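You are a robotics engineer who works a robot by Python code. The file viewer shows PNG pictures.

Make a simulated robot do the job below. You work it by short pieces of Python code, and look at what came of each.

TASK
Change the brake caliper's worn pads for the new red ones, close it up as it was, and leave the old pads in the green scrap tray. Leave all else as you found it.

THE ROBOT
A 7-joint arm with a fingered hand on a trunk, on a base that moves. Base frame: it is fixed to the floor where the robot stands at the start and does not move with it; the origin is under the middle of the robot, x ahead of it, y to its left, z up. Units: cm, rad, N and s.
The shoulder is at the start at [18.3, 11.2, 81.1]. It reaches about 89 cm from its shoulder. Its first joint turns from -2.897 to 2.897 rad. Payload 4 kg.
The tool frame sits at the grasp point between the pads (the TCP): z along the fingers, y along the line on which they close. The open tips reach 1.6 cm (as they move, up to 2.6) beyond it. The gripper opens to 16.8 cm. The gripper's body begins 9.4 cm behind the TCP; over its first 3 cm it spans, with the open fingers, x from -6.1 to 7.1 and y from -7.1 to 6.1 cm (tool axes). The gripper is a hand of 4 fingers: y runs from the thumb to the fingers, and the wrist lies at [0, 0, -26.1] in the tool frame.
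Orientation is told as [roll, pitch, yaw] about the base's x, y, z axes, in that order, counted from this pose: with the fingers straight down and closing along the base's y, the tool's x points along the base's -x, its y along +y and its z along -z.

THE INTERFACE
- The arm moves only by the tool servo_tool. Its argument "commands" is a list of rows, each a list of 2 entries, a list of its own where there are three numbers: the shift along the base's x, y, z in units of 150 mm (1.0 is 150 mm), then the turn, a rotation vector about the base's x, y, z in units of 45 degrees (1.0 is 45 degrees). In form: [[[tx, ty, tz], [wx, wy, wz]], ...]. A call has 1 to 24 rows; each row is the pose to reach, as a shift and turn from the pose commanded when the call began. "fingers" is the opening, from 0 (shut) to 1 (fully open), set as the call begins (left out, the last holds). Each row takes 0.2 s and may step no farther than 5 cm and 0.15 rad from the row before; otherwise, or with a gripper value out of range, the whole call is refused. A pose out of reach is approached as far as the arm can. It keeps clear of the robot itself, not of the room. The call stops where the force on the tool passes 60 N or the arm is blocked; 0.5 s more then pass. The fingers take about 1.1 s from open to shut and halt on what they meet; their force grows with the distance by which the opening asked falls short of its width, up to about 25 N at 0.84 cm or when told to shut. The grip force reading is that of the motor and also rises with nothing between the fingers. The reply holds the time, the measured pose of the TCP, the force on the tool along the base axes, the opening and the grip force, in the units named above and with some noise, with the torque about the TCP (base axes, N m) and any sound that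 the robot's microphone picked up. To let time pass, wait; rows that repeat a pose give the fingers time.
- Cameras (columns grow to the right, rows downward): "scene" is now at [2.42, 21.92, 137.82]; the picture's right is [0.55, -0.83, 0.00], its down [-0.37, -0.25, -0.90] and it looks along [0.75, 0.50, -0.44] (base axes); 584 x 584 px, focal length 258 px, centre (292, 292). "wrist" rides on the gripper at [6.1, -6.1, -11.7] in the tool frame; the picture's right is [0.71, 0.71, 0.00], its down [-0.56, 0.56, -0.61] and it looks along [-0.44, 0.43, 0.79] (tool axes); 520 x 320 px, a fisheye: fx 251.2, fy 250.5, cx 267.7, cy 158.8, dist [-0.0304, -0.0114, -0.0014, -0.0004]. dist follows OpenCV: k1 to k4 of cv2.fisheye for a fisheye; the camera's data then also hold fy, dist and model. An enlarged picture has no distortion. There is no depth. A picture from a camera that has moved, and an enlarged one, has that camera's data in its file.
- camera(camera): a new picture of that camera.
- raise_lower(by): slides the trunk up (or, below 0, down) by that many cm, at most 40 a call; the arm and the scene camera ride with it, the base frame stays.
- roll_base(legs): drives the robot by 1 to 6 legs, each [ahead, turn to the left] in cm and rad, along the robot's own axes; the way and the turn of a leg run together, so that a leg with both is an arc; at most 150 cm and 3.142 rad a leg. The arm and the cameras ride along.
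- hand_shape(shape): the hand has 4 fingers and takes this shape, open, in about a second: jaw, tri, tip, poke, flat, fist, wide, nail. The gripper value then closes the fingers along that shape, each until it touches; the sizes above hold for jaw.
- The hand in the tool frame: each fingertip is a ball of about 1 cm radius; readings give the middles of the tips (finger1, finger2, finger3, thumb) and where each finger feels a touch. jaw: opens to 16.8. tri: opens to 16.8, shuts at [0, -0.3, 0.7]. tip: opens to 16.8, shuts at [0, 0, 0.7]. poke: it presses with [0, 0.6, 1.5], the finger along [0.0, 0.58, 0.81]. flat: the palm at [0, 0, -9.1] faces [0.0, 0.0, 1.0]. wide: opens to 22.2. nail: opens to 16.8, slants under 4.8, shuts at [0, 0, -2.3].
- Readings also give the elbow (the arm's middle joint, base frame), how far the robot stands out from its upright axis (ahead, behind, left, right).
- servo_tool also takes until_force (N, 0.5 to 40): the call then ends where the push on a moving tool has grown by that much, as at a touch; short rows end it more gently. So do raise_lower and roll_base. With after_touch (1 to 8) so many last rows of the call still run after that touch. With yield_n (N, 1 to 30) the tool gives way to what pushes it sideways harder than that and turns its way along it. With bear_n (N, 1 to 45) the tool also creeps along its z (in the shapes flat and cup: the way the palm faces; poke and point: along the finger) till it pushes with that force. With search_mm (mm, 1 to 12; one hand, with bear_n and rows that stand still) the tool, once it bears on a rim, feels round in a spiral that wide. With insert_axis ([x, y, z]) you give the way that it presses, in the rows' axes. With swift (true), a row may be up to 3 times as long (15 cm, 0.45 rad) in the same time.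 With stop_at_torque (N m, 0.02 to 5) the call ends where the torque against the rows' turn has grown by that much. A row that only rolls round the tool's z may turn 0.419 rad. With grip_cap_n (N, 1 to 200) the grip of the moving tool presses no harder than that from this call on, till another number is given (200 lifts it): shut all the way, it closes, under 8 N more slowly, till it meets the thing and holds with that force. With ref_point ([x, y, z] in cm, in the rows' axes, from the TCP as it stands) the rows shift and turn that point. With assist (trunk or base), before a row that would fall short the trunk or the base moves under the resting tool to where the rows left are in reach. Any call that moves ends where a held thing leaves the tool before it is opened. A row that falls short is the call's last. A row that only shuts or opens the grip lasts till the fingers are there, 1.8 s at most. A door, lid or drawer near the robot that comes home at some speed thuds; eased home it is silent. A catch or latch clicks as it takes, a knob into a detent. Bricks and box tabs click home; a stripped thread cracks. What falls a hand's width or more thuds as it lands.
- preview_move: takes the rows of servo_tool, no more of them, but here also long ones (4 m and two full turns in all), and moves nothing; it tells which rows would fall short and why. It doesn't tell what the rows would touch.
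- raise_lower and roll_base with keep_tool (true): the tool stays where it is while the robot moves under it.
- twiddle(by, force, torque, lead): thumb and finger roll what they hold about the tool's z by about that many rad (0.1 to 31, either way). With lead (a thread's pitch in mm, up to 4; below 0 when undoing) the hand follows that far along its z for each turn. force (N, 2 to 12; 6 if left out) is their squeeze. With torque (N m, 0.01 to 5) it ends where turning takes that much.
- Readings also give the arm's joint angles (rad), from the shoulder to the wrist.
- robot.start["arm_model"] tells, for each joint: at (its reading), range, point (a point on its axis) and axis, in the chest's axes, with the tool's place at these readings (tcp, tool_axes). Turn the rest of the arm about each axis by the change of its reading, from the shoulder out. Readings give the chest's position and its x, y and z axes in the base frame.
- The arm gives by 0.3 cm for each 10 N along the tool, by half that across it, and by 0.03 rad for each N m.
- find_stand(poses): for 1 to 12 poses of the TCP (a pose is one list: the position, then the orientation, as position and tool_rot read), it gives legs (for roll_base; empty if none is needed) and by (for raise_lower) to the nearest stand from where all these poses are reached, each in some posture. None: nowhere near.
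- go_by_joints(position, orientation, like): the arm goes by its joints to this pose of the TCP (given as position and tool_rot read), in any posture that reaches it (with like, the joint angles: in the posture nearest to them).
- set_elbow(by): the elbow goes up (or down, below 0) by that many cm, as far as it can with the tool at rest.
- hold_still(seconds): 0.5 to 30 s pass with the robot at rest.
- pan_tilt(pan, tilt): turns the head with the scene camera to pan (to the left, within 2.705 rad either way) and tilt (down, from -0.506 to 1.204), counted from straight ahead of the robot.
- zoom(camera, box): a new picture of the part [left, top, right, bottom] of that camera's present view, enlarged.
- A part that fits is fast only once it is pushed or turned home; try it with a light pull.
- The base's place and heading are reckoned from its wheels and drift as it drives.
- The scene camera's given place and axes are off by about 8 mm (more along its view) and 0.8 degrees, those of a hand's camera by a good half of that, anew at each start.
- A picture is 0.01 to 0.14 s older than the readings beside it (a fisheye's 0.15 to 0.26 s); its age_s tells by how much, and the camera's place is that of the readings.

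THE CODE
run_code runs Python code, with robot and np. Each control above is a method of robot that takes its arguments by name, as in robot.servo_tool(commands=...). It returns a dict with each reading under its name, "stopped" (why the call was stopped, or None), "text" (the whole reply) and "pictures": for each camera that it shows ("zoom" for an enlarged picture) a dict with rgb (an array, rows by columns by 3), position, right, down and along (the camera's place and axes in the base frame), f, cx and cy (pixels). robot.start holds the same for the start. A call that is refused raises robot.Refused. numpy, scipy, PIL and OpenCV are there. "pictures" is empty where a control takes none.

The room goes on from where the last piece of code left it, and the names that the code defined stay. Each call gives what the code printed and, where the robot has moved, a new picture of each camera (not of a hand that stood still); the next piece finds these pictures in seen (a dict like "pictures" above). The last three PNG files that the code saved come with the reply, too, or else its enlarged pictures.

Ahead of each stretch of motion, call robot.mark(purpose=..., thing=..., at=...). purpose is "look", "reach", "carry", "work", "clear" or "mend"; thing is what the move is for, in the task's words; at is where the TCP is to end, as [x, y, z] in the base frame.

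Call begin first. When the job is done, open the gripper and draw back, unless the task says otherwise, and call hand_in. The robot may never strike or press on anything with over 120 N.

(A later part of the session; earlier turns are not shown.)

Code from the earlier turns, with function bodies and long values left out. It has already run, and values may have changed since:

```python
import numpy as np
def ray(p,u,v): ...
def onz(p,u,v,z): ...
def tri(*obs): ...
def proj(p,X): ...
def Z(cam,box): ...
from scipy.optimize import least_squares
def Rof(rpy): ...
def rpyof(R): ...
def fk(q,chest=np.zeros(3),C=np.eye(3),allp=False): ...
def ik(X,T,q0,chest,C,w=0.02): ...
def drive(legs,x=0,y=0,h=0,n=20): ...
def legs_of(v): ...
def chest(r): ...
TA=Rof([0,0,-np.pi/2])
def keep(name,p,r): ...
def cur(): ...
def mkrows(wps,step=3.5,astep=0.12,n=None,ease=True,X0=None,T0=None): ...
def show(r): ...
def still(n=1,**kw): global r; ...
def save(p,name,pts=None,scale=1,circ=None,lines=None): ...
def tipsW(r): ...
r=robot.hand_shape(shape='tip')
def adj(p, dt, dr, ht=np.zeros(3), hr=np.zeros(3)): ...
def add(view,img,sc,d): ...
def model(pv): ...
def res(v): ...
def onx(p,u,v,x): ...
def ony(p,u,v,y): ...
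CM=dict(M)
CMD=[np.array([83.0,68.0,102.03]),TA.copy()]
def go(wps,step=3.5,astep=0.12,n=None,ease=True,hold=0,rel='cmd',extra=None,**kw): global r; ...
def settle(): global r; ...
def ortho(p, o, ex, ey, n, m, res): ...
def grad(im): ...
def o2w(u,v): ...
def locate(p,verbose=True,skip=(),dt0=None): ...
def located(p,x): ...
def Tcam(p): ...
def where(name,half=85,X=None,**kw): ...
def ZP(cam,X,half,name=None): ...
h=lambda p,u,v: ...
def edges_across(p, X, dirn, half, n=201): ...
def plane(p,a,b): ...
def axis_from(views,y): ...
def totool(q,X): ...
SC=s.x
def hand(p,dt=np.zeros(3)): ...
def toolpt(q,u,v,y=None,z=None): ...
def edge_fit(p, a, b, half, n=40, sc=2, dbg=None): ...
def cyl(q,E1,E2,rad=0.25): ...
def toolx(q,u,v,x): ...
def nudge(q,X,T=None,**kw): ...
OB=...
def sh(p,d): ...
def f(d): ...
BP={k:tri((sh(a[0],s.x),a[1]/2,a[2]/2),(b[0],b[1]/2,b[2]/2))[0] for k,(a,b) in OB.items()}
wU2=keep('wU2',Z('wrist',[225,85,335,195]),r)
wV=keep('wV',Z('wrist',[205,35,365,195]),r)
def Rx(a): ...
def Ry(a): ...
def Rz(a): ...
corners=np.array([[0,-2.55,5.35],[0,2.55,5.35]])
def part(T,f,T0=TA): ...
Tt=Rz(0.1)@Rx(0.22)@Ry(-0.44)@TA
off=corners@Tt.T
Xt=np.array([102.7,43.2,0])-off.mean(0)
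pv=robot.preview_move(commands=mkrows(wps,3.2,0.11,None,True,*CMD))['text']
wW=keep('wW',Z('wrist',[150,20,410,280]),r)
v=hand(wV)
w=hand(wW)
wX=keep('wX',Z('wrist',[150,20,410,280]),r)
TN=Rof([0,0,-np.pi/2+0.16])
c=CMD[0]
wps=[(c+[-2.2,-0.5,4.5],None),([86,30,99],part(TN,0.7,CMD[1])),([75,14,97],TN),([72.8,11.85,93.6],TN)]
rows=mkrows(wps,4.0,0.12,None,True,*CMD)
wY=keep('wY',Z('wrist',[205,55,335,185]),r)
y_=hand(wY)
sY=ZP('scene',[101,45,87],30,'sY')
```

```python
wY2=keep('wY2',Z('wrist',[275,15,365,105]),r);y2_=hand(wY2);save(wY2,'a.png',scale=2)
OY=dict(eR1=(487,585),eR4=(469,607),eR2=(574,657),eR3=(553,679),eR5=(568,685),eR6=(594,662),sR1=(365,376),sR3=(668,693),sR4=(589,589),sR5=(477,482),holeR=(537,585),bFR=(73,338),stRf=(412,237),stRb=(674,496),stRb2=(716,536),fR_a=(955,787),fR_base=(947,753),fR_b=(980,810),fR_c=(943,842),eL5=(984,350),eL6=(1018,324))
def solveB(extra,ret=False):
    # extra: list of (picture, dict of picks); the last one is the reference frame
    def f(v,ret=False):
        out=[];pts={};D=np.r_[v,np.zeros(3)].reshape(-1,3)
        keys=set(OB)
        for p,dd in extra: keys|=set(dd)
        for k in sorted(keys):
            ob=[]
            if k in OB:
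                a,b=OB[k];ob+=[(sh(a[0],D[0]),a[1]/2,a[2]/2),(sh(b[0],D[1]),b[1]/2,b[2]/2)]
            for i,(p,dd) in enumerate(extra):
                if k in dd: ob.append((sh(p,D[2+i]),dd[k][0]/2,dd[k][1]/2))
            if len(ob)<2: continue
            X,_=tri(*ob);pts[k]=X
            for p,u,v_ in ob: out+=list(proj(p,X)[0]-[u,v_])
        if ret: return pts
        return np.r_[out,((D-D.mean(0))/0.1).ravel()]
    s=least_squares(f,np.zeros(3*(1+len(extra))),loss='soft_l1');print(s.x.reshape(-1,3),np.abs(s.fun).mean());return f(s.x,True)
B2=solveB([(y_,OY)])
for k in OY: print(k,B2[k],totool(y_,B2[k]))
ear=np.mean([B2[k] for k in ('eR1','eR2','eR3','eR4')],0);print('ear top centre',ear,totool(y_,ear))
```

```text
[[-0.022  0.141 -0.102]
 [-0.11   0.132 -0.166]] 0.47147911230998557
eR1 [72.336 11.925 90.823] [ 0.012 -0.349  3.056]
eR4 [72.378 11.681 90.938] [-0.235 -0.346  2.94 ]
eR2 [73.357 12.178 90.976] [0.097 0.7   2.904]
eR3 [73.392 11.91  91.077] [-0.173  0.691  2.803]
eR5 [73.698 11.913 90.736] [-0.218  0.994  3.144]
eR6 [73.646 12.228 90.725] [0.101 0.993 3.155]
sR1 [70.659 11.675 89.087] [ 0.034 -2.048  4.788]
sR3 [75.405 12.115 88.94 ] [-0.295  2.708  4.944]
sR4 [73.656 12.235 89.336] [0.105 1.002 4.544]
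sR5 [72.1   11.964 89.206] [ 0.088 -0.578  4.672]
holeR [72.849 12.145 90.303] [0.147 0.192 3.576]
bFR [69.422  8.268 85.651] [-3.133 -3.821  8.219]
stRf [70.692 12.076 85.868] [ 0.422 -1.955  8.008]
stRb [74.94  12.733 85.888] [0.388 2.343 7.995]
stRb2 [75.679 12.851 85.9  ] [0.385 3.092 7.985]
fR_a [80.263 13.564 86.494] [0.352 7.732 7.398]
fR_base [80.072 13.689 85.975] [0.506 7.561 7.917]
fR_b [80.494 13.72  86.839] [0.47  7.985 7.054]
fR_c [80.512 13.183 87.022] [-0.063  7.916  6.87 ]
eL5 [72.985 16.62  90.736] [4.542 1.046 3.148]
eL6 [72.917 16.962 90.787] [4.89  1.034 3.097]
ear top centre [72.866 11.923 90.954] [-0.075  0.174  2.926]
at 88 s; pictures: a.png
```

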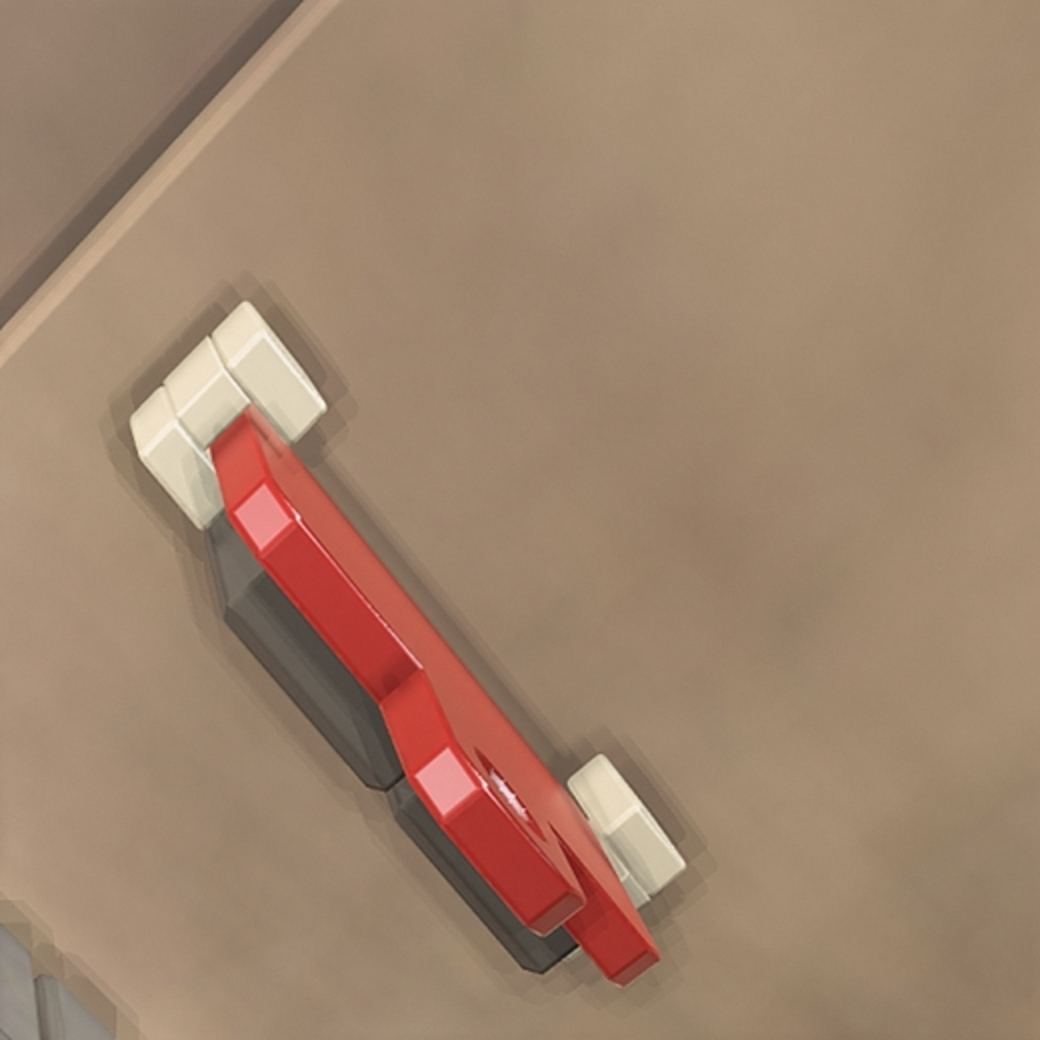

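```python
go([(CMD[0]+y_['Tm']@np.array([-0.075,0.19,1.6]),None),(CMD[0]+y_['Tm']@np.array([-0.075,0.19,2.8]),None)],step=0.45,ease=False,until_force=2.0,fingers=0.165)
settle()
wZ=keep('wZ',Z('wrist',[225,85,335,195]),r);z_=hand(wZ);print(z_['Xm'],totool(z_,ear))
save(wZ,'a.png',scale=2,pts=[B2[k] for k in OY])
```

```text
clock: 89.4 | position: [72.81, 11.83, 91.02] | tool_rot: [0.002, -0.002, -1.41] | contact_force: [-1.8, 0.3, 0.8] | wrist_torque: [0.02, 0.07, 0.01] | grip_width: 2.79 | grasp_force: 0.2 | fingertips: [[12.47, 0.05, -1.27], [-0.08, 2.25, 0.74], [-12.39, 0.0, -1.16], [0.02, -2.28, 0.56]] | touch: [-, -, -, [-0.07, -2.41, 1.81]] | joint angles: [0.426, 0.503, 0.759, 1.147, 0.0, 1.236, -0.976] | joints allow a turn about the tool's z of: [4.014, -2.094] | trunk travel left (down, up): [-54.9, 4.1] | chest position: [17.57, 51.86, 106.46] | STOPPED: None
clock: 90.0 | position: [72.85, 11.85, 91.02] | tool_rot: [0.001, -0.004, -1.41] | contact_force: [-0.5, 0.8, 2.2] | mean force: [-0.95, -0.04, 1.44] | wrist_torque: [-0.02, 0.07, 0.02] | grip_width: 2.66 | grasp_force: 0.0 | fingertips: [[12.47, 0.05, -1.27], [-0.08, 2.25, 0.74], [-12.39, 0.0, -1.16], [0.07, -2.28, 0.72]] | touch: [-, -, -, [-0.13, -2.4, 1.72]] | joint angles: [0.426, 0.501, 0.759, 1.147, 0.0, 1.236, -0.976] | trunk travel left (down, up): [-54.9, 4.1] | chest position: [17.58, 51.87, 106.46] | STOPPED: None
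[72.933 12.026 91.075] [-0.091 -0.082  0.121]
at 90 s; pictures: scene, wrist, a.png
```

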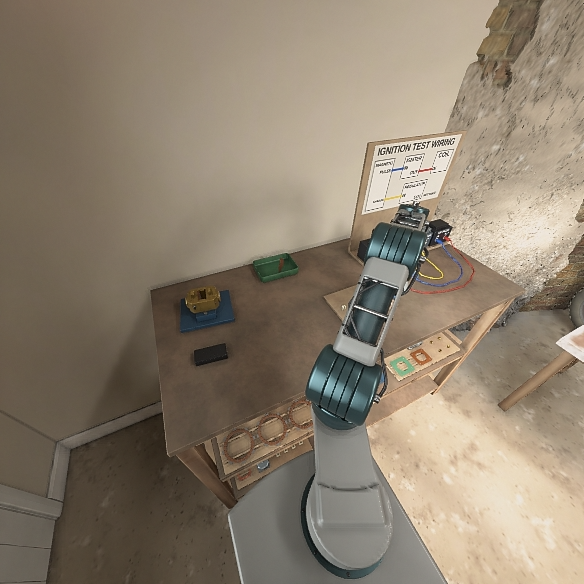

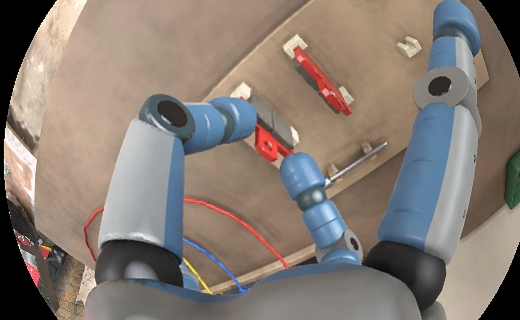

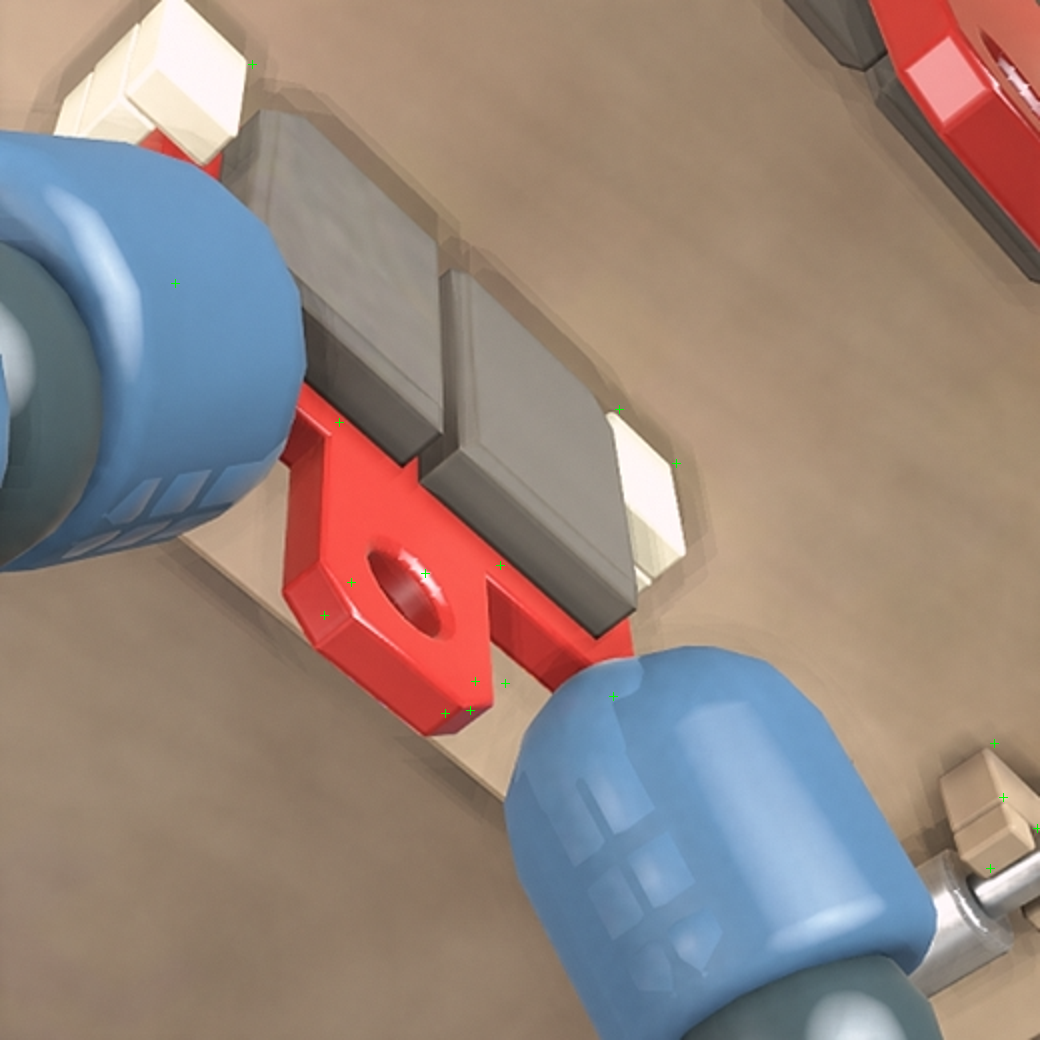

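```python
for z in (0.0,0.1,0.2):
    a=np.array([toolpt(z_,*uv,z=z) for uv in ((352,612),(320,648),(457,700),(424,735))]);print(z,a.mean(0),a[2]-a[0],a[0]-a[1])
u_=hand(wU2)
for z in (0.1,0.2,0.3):
    a=np.array([toolpt(u_,*uv,z=z) for uv in ((370,579),(334,611),(480,668),(445,701))]);print('old',z,a.mean(0),a[2]-a[0],a[0]-a[1])
```

```text
0.0 [-0.173 -0.085  0.   ] [-0.018  0.97   0.   ] [ 0.346 -0.053  0.   ]
0.1 [-0.227 -0.032  0.1  ] [-0.018  0.978  0.   ] [ 0.349 -0.053  0.   ]
0.2 [-0.28   0.021  0.2  ] [-0.018  0.987  0.   ] [ 0.352 -0.054  0.   ]
old 0.1 [ 0.053 -0.138  0.1  ] [0.007 0.993 0.   ] [ 0.337 -0.012  0.   ]
old 0.2 [ 0.002 -0.086  0.2  ] [0.007 1.001 0.   ] [ 0.34  -0.012  0.   ]
old 0.3 [-0.05  -0.034  0.3  ] [0.007 1.01  0.   ] [ 0.343 -0.012  0.   ]
at 90 s; pictures: none, as the robot has not moved
```

```python
go([(CMD[0]+z_['Tm']@np.array([-0.16,-0.03,-0.04]),None)],n=1,ease=False)
still(1,fingers=0.0,grip_cap_n=16)
settle()
wa=keep('wa',Z('wrist',[225,85,335,195]),r);a_=hand(wa);save(wa,'a.png',scale=2)
```

```text
clock: 90.6 | position: [72.84, 11.78, 90.97] | tool_rot: [0.001, -0.002, -1.41] | contact_force: [-0.8, 0.6, 0.2] | wrist_torque: [0.0, 0.02, 0.02] | grip_width: 2.78 | grasp_force: 0.0 | fingertips: [[12.47, 0.05, -1.27], [-0.08, 2.25, 0.74], [-12.39, 0.0, -1.16], [-0.04, -2.28, 0.59]] | touch: [-, [0.03, 2.1, 1.62], -, [0.01, -2.49, 1.67]] | joint angles: [0.428, 0.501, 0.761, 1.145, 0.0, 1.236, -0.977] | joints allow a turn about the tool's z of: [4.014, -2.094] | trunk travel left (down, up): [-54.9, 4.1] | chest position: [17.59, 51.86, 106.45] | STOPPED: None
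clock: 91.3 | position: [73.0, 11.85, 90.94] | tool_rot: [0.004, -0.004, -1.41] | contact_force: [0.4, 0.0, 4.5] | mean force: [0.31, 0.0, 2.11] | wrist_torque: [0.02, 0.01, -0.01] | grip_width: 2.56 | grasp_force: 4.5 | fingertips: [[12.4, 0.07, -1.2], [0.06, 2.02, 0.73], [-12.34, 0.02, -1.15], [0.08, -2.32, 0.6]] | touch: [-, [-0.09, 2.07, 1.93], -, [-0.13, -2.51, 1.74]] | joint angles: [0.428, 0.503, 0.759, 1.145, -0.005, 1.234, -0.974] | joints allow a turn about the tool's z of: [4.014, -2.094] | trunk travel left (down, up): [-54.9, 4.1] | chest position: [17.57, 51.88, 106.46] | STOPPED: None
clock: 91.8 | position: [72.87, 11.83, 90.78] | tool_rot: [0.001, -0.002, -1.41] | contact_force: [-1.0, -0.6, 1.5] | mean force: [-0.03, 0.01, 1.57] | wrist_torque: [-0.02, -0.01, 0.0] | grip_width: 2.37 | grasp_force: 7.7 | fingertips: [[11.6, -0.01, -0.59], [-0.01, 1.4, 0.4], [-11.6, -0.01, -0.57], [0.02, -1.95, 0.4]] | touch: [-, [-0.11, 0.64, 0.4], -, [-0.01, -1.35, 0.91]] | joint angles: [0.428, 0.503, 0.761, 1.145, -0.002, 1.234, -0.976] | trunk travel left (down, up): [-54.9, 4.1] | chest position: [17.59, 51.86, 106.45] | STOPPED: None
at 92 s; pictures: scene, wrist, a.png
```

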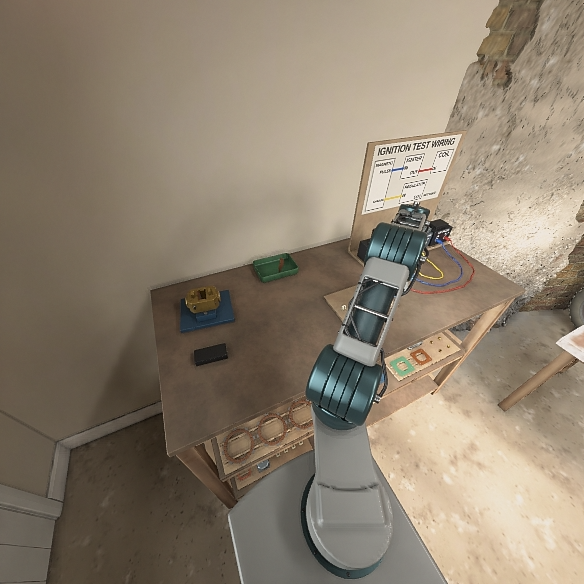

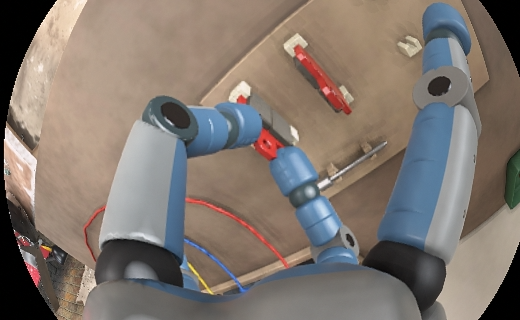

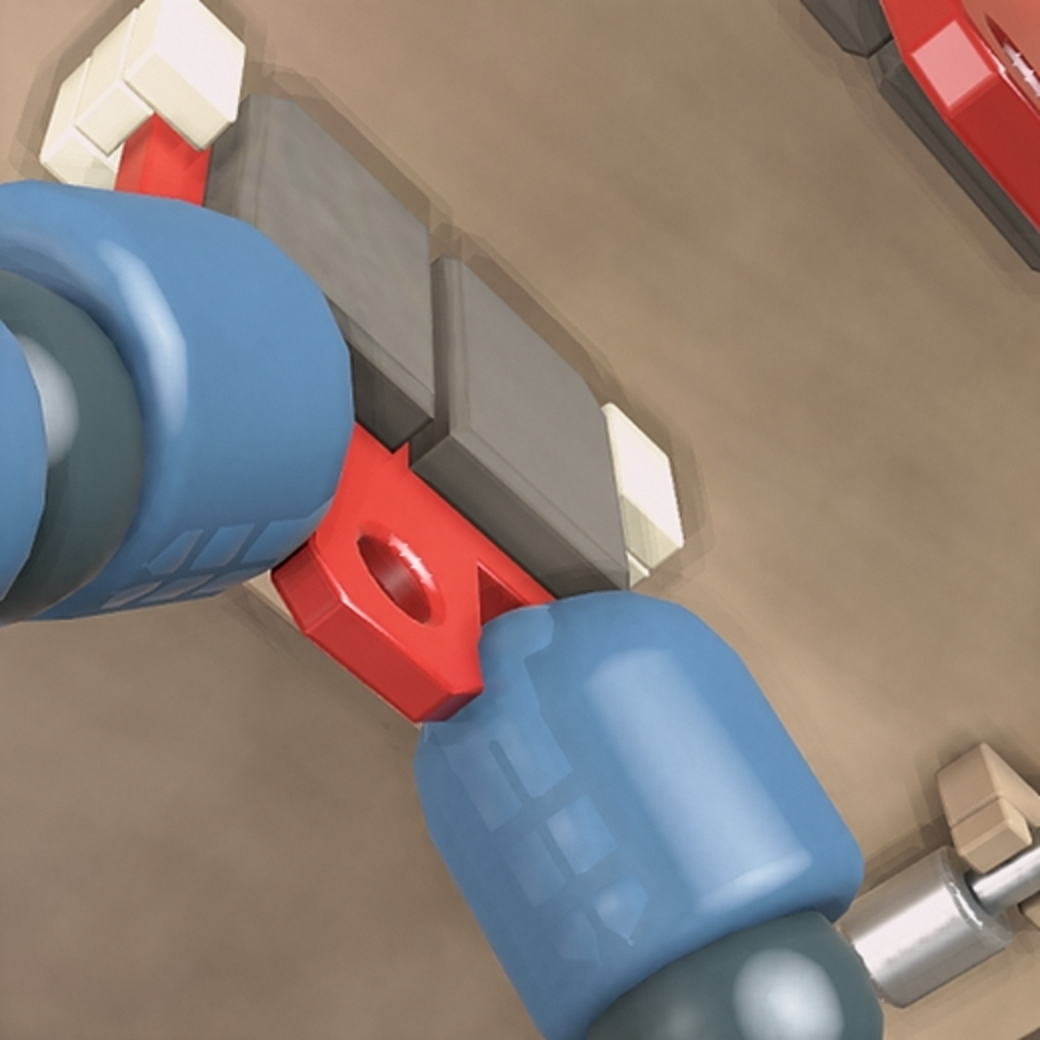

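```python
r=robot.hold_still(seconds=0.8);show(r)
wa=keep('wa',Z('wrist',[225,85,335,195]),r);a_=hand(wa);save(wa,'a.png',scale=2)
```

```text
clock: 92.6 | position: [72.88, 11.83, 90.79] | tool_rot: [0.001, -0.002, -1.41] | contact_force: [-0.2, 0.0, 0.5] | mean force: [-0.41, 0.19, 1.2] | wrist_torque: [-0.02, 0.02, -0.03] | grip_width: 2.09 | grasp_force: 14.4 | fingertips: [[11.33, 0.02, -0.29], [-0.02, 1.32, 0.36], [-10.56, -0.03, 0.16], [0.03, -1.77, 0.5]] | touch: [-, [0.0, 0.6, 0.45], -, [0.05, -1.18, 0.53]] | joint angles: [0.428, 0.501, 0.761, 1.145, 0.0, 1.234, -0.977] | trunk travel left (down, up): [-54.9, 4.1] | chest position: [17.59, 51.86, 106.46] | STOPPED: None
at 93 s; pictures: scene, wrist, a.png
```

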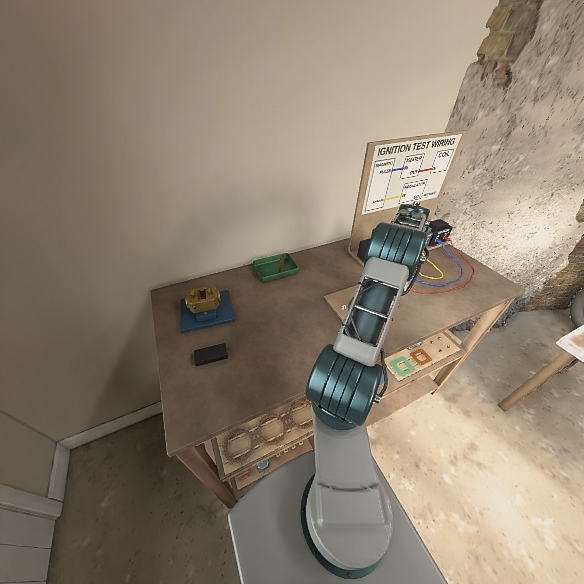

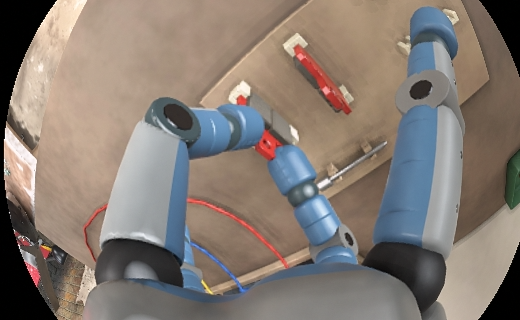

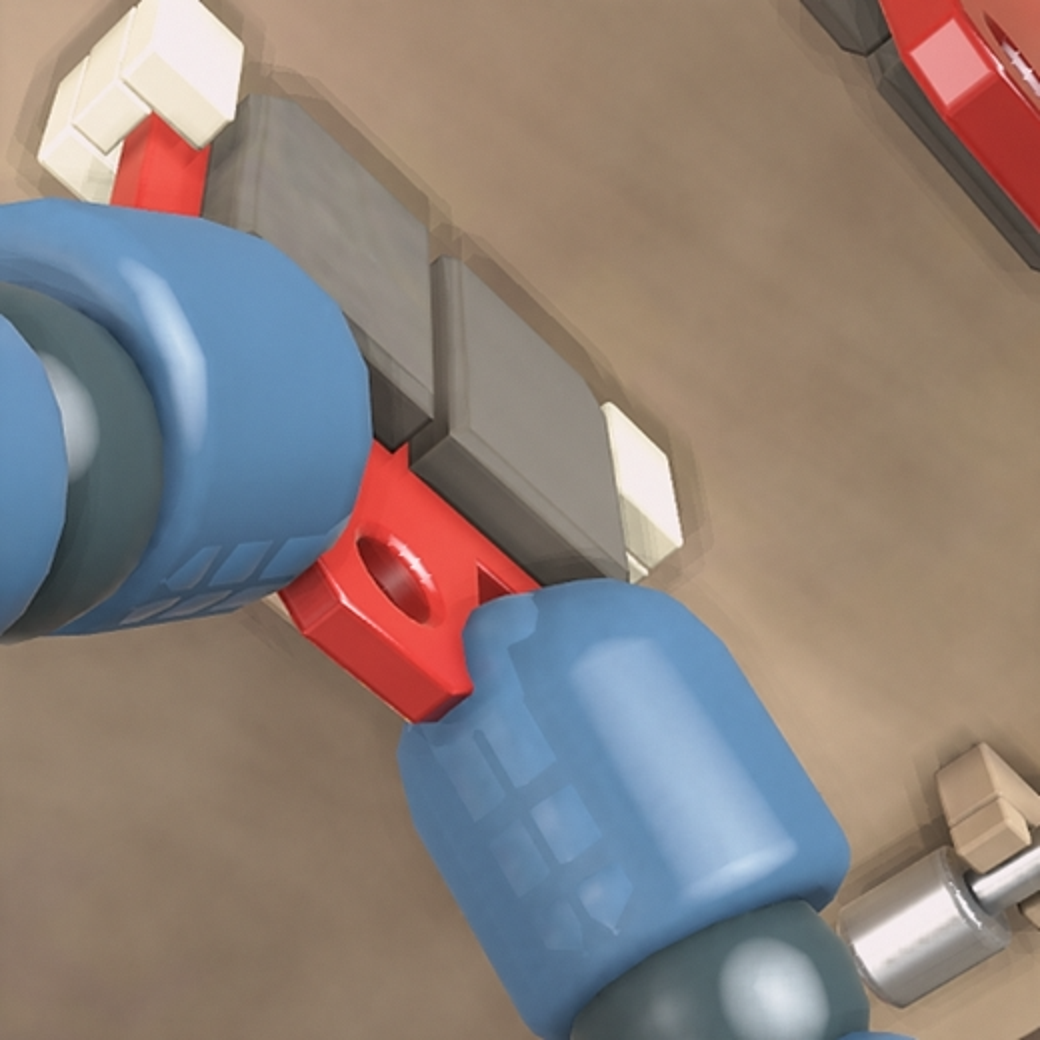

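```python
robot.mark(purpose='carry',thing="new red pad (right)",at=[86.9,71.9,94.95])
go([(CMD[0]+[0,0,2.4],None)],step=0.6,ease=False,until_force=8)
wb=keep('wb',Z('wrist',[225,85,335,195]),r);save(wb,'b.png',scale=2)
assert r['stopped'] is None and r['grasp_force']>8
c=CMD[0]
wps=[(c+[0.3,0.5,4.5],None),([77,38,102],part(TA,0.5,CMD[1])),([85.5,68,102.2],TA),([86.8,72.0,101.2],TA),([86.8,72.0,99.4],TA)]
pv=robot.preview_move(commands=mkrows(wps,3.7,0.12,None,True,*CMD))['text'];print(pv);assert pv.startswith('every')
go(wps,3.7)
settle();q=where('wc',half=80)
wc2=keep('wc2',Z('wrist',[225,75,335,185]),r);save(wc2,'a.png',scale=2)
sc=ZP('scene',[86.9,73.5,96],26,'sc');save(sc,'c.png',scale=2)
```

```text
clock: 94.0 | position: [72.86, 11.61, 93.24] | tool_rot: [0.002, -0.004, -1.41] | contact_force: [0.1, -0.6, -0.9] | wrist_torque: [0.03, 0.02, 0.0] | grip_width: 2.1 | grasp_force: 16.4 | fingertips: [[10.79, 0.03, -0.01], [0.07, 1.26, 0.4], [-9.76, 0.03, 0.43], [0.07, -1.74, 0.37]] | touch: [-, [0.04, 0.6, 0.37], -, [0.0, -1.01, 0.4]] | joint angles: [0.445, 0.482, 0.737, 1.101, -0.003, 1.302, -0.972] | joints allow a turn about the tool's z of: [5.061, -2.094] | trunk travel left (down, up): [-54.9, 4.1] | chest position: [17.59, 51.86, 106.46] | STOPPED: None
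every row is in reach
fingertips at the last pose, as now bent (base frame): [[86.7, 82.9, 99.3], [87.9, 72.1, 99.0], [86.8, 62.4, 98.9], [85.0, 72.0, 99.0]]
clock: 99.0 | position: [86.75, 72.2, 99.46] | tool_rot: [-0.002, -0.002, -1.569] | contact_force: [-0.8, -0.7, -0.2] | wrist_torque: [-0.02, -0.01, -0.03] | grip_width: 2.1 | grasp_force: 15.7 | fingertips: [[10.81, 0.01, -0.07], [0.07, 1.26, 0.4], [-9.76, 0.03, 0.43], [0.07, -1.74, 0.37]] | touch: [-, [0.03, 0.54, 0.4], -, [-0.03, -1.09, 0.36]] | joint angles: [-0.208, 0.023, 0.764, 0.84, 0.021, 1.538, 0.274] | joints allow a turn about the tool's z of: [3.142, -3.665] | trunk travel left (down, up): [-54.9, 4.1] | chest position: [17.6, 51.91, 106.41] | STOPPED: None
clock: 99.5 | position: [86.73, 72.18, 99.43] | tool_rot: [-0.002, -0.002, -1.569] | contact_force: [0.5, 0.4, 0.0] | mean force: [0.15, -0.22, -0.74] | wrist_torque: [-0.02, 0.03, -0.03] | grip_width: 2.1 | grasp_force: 16.0 | fingertips: [[10.81, 0.01, -0.07], [0.07, 1.26, 0.4], [-9.76, 0.03, 0.43], [0.07, -1.74, 0.37]] | touch: [-, [0.03, 0.55, 0.38], -, [0.02, -0.99, 0.44]] | joint angles: [-0.208, 0.024, 0.764, 0.841, 0.017, 1.538, 0.276] | trunk travel left (down, up): [-54.9, 4.1] | chest position: [17.6, 51.88, 106.41] | STOPPED: None
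locate: n 13 inl 11 med 1.14 dt [ 0.127  0.074 -0.006] dr [ 0.077  0.053 -0.286]
TCP(model) [86.838 72.288 99.589] read [86.73, 72.18, 99.43] cmd [86.8 72.  99.4] rpy [-0.003  0.    -1.569]
at 99 s; pictures: scene, wrist, b.png, a.png, c.png
```

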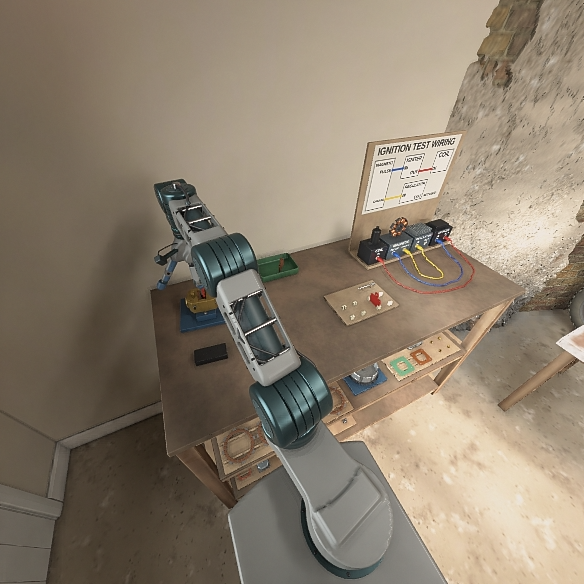

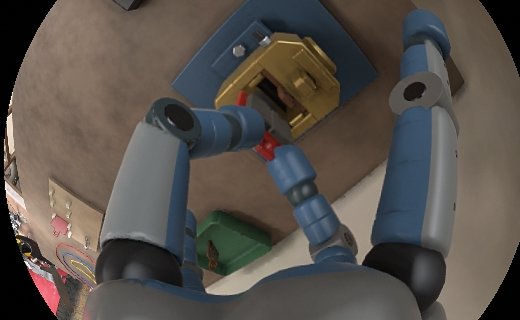

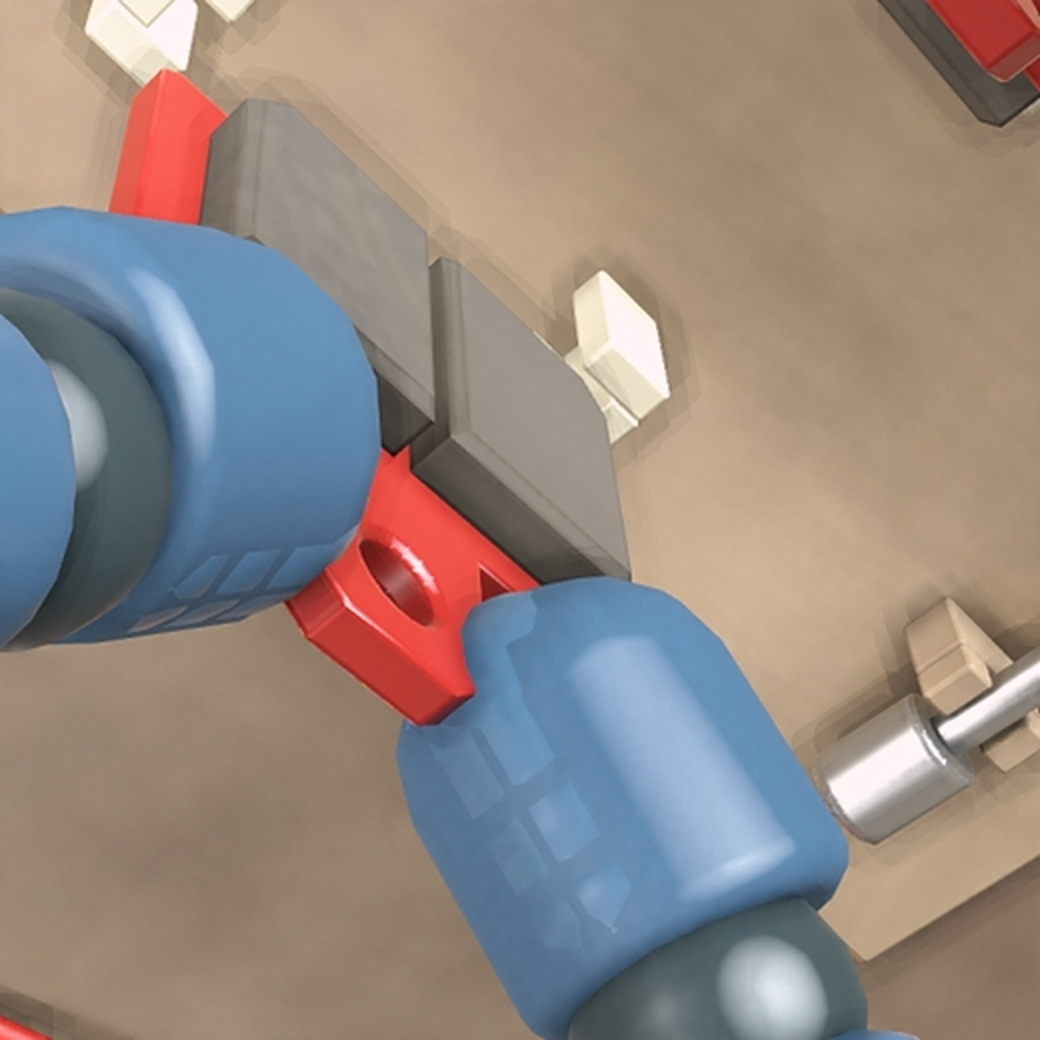

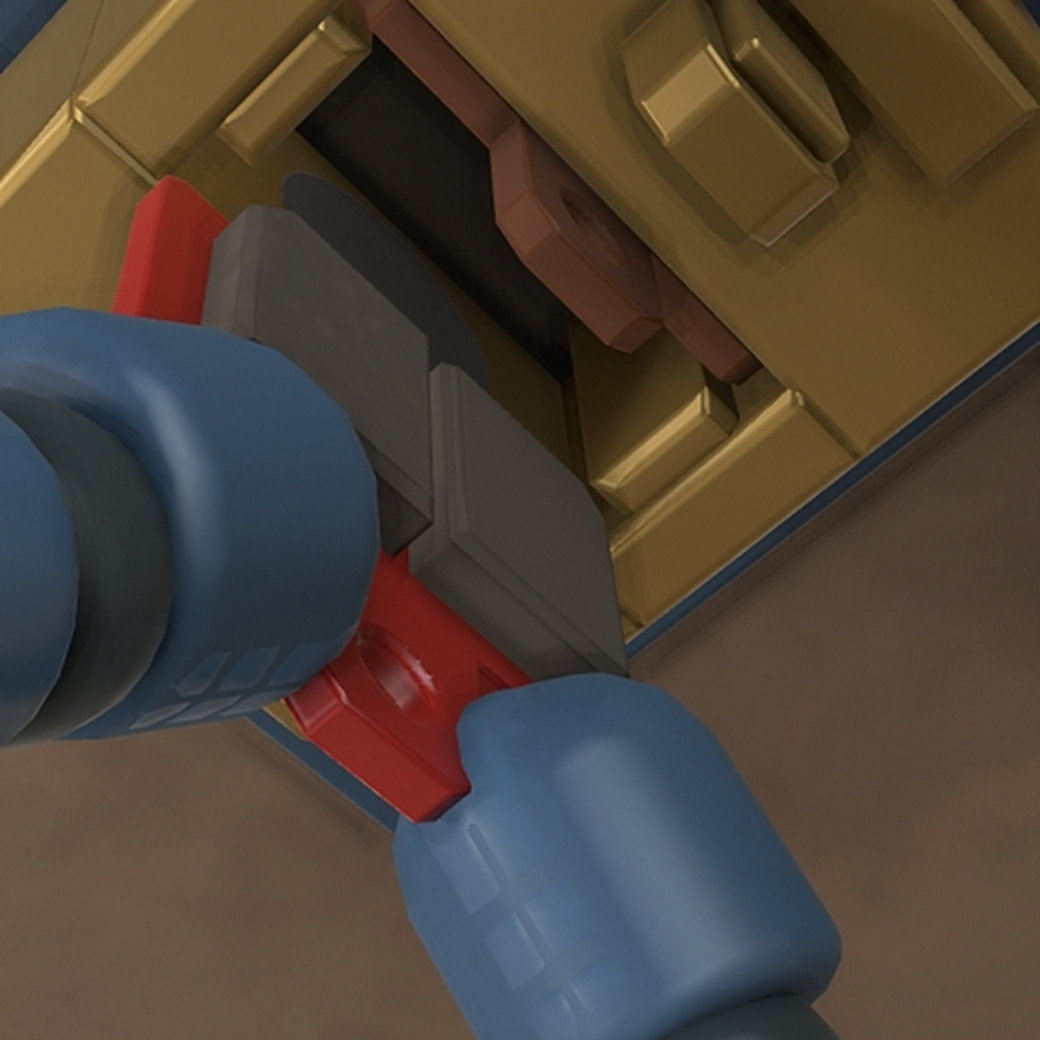

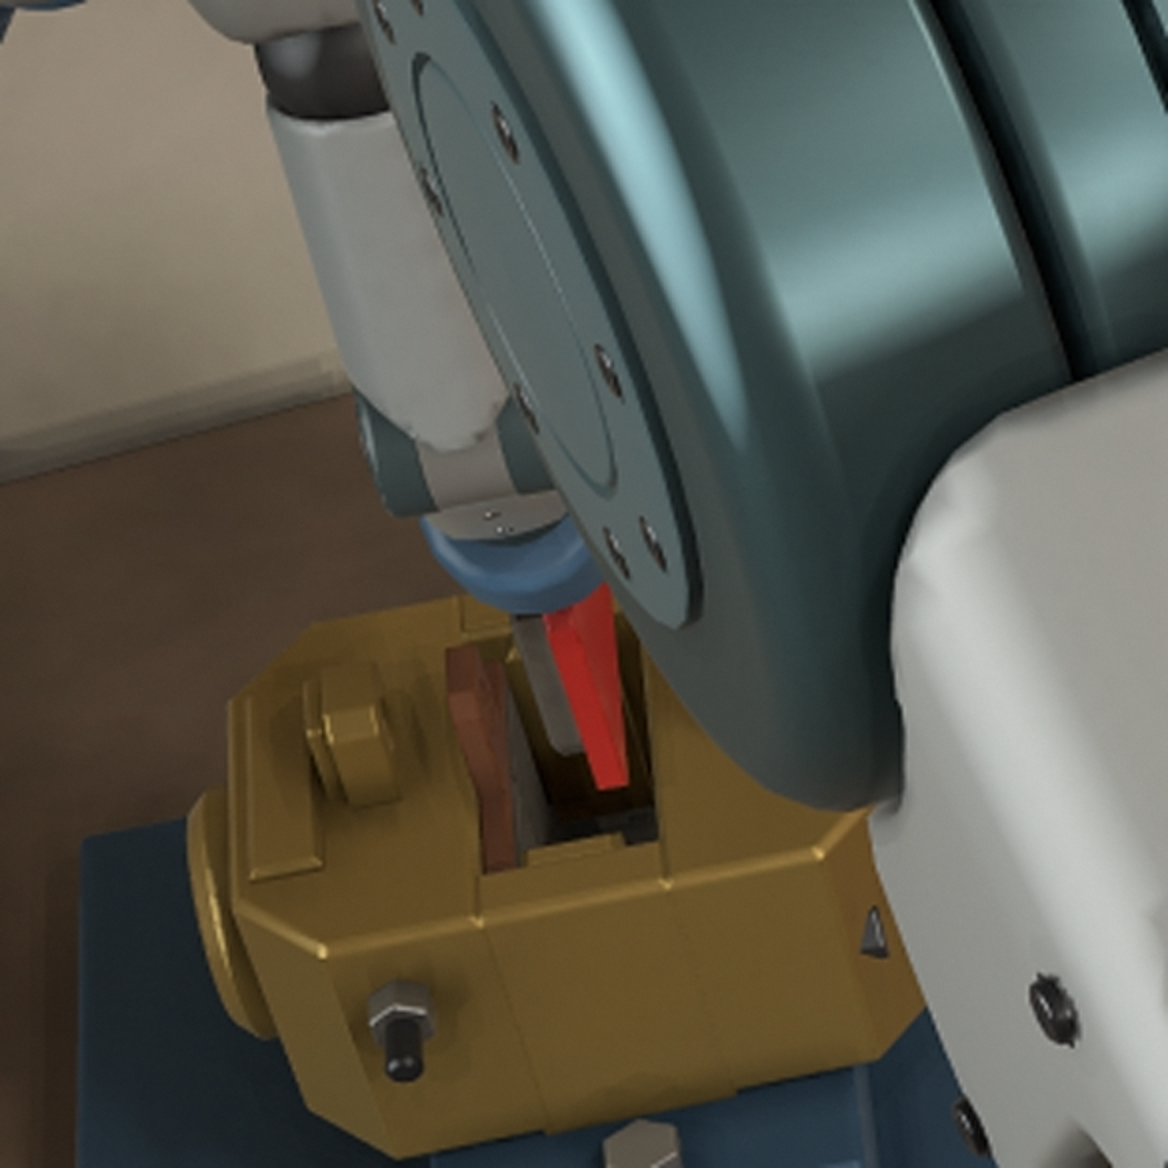

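```python
c2=located(wc2,q['x']);c2['Xm']=q['Xm'];c2['Tm']=q['Tm']
for z in (-0.1,0.0,0.1):
    a=np.array([toolpt(c2,*uv,z=z) for uv in ((338,697),(306,732),(447,787),(412,819))]);print('ear',z,a.mean(0),a[2]-a[0],a[3]-a[1])
for z in (4.8,5.0,5.2):
    a=np.array([toolpt(c2,*uv,z=z) for uv in ((168,175),(137,208))]);print('corner',z,a,q['Xm']+q['Tm']@a.mean(0))
# scene: local correction from caliper points
so=[(k,np.array(uv)/2) for k,uv in dict(FL=(322,951),LF=(238,910),sL=(478,920),sR=(666,884),FR=(819,853),LB=(231,703),BL=(313,626),nip=(403,1066),FLb=(400,1157),LFb=(309,1109),FRb=(879,1058)).items()]
def scfit(p,so):
    f=lambda y:np.r_[np.concatenate([(proj(adj(p,y[:3],y[3:]),CM[k])[0]-uv) for k,uv in so]),(y[:3]-SC[:3])/0.3,(y[3:]-SC[3:])/0.003]
    s=least_squares(f,SC,loss='soft_l1');print('scene fit',np.abs(s.fun[:-6]).mean());return adj(p,s.x[:3],s.x[3:])
sc_=scfit(sc,so)
print('corner by scene',*tri(h(c2,152,191),h(sc_,612,788)))
print('slot by scene',[onz(sc_,u/2,v/2,z) for u,v,z in ((661,843,93.29),(620,840,93.0),(527,853,93.0),(484,874,93.29))])
print('rib by wrist',[onz(c2,u/2,v/2,z) for u,v,z in ((222,125,93.05),(322,25,93.05),(603,482,93.05),(706,397,93.05))])
for z in (4.6,4.8): print('lining bottom edge',z,[toolpt(c2,*uv,z=z) for uv in ((295,212),(426,338),(460,366),(590,492))])
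```

```text
ear -0.1 [-0.112 -0.254 -0.1  ] [-0.011  0.994  0.   ] [-0.018  0.976  0.   ]
ear 0.0 [-0.165 -0.202  0.   ] [-0.011  1.003  0.   ] [-0.018  0.985  0.   ]
ear 0.1 [-0.219 -0.15   0.1  ] [-0.011  1.012  0.   ] [-0.018  0.993  0.   ]
corner 4.8 [[ 0.086 -2.749  4.8  ]
 [-0.281 -2.743  4.8  ]] [84.078 72.185 94.796]
corner 5.0 [[ 0.014 -2.707  5.   ]
 [-0.359 -2.7    5.   ]] [84.12  72.11  94.596]
corner 5.2 [[-0.059 -2.665  5.2  ]
 [-0.436 -2.658  5.2  ]] [84.162 72.035 94.396]
scene fit 0.7768736780483271
corner by scene [84.091 72.154 94.727] [0.01, 0.01]
slot by scene [array([84.348, 71.763, 93.29 ]), array([84.898, 72.363, 93.   ]), array([85.008, 73.653, 93.   ]), array([84.425, 74.208, 93.29 ])]
rib by wrist [array([84.468, 72.379, 93.05 ]), array([84.479, 73.567, 93.05 ]), array([89.234, 72.384, 93.05 ]), array([89.234, 73.623, 93.05 ])]
lining bottom edge 4.6 [array([ 0.625, -1.914,  4.6  ]), array([ 0.599, -0.463,  4.6  ]), array([ 0.62 , -0.098,  4.6  ]), array([0.587, 1.489, 4.6  ])]
lining bottom edge 4.8 [array([ 0.558, -1.861,  4.8  ]), array([ 0.531, -0.392,  4.8  ]), array([ 0.553, -0.023,  4.8  ]), array([0.519, 1.585, 4.8  ])]
at 99 s; pictures: none, as the robot has not moved
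```

```python
nudge(q,[87.28,72.17,98.45],TA,step=0.6)
settle();q=where('wd',half=80)
wd2=keep('wd2',Z('wrist',[225,75,335,185]),r);save(wd2,'a.png',scale=2)
sd=ZP('scene',[86.9,73.5,96],26,'sd');save(sd,'c.png',scale=2)
print('plate bottom centre',q['Xm']+q['Tm']@[-0.13,-0.26,4.87])
```

```text
clock: 100.6 | position: [87.13, 72.0, 98.19] | tool_rot: [-0.002, -0.002, -1.569] | contact_force: [0.2, 0.3, -0.8] | wrist_torque: [0.02, 0.03, 0.05] | grip_width: 2.1 | grasp_force: 16.2 | fingertips: [[10.81, 0.01, -0.07], [0.07, 1.26, 0.4], [-9.76, 0.03, 0.43], [0.07, -1.74, 0.37]] | touch: [-, [-0.01, 0.57, 0.37], -, [0.0, -1.1, 0.38]] | joint angles: [-0.204, 0.026, 0.784, 0.848, 0.016, 1.511, 0.274] | joints allow a turn about the tool's z of: [3.142, -3.84] | trunk travel left (down, up): [-54.9, 4.1] | chest position: [17.61, 51.88, 106.41] | STOPPED: None
clock: 101.1 | position: [87.11, 72.01, 98.22] | tool_rot: [-0.002, -0.002, -1.569] | contact_force: [0.4, -0.4, -0.9] | mean force: [0.35, -0.3, -0.54] | wrist_torque: [0.0, 0.01, -0.03] | grip_width: 2.1 | grasp_force: 16.0 | fingertips: [[10.81, 0.01, -0.07], [0.07, 1.26, 0.4], [-9.76, 0.03, 0.43], [0.07, -1.74, 0.37]] | touch: [-, [0.05, 0.68, 0.47], -, [-0.02, -1.04, 0.44]] | joint angles: [-0.204, 0.026, 0.784, 0.848, 0.016, 1.511, 0.274] | trunk travel left (down, up): [-54.9, 4.1] | chest position: [17.6, 51.88, 106.41] | STOPPED: None
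locate: n 13 inl 10 med 1.16 dt [0.034 0.072 0.042] dr [ 0.042  0.02  -0.581]
TCP(model) [87.281 72.104 98.451] read [87.11, 72.01, 98.22] cmd [87.242 71.882 98.261] rpy [-0.003 -0.    -1.568]
plate bottom centre [87.008 71.971 93.581]
at 101 s; pictures: scene, wrist, a.png, c.png
```

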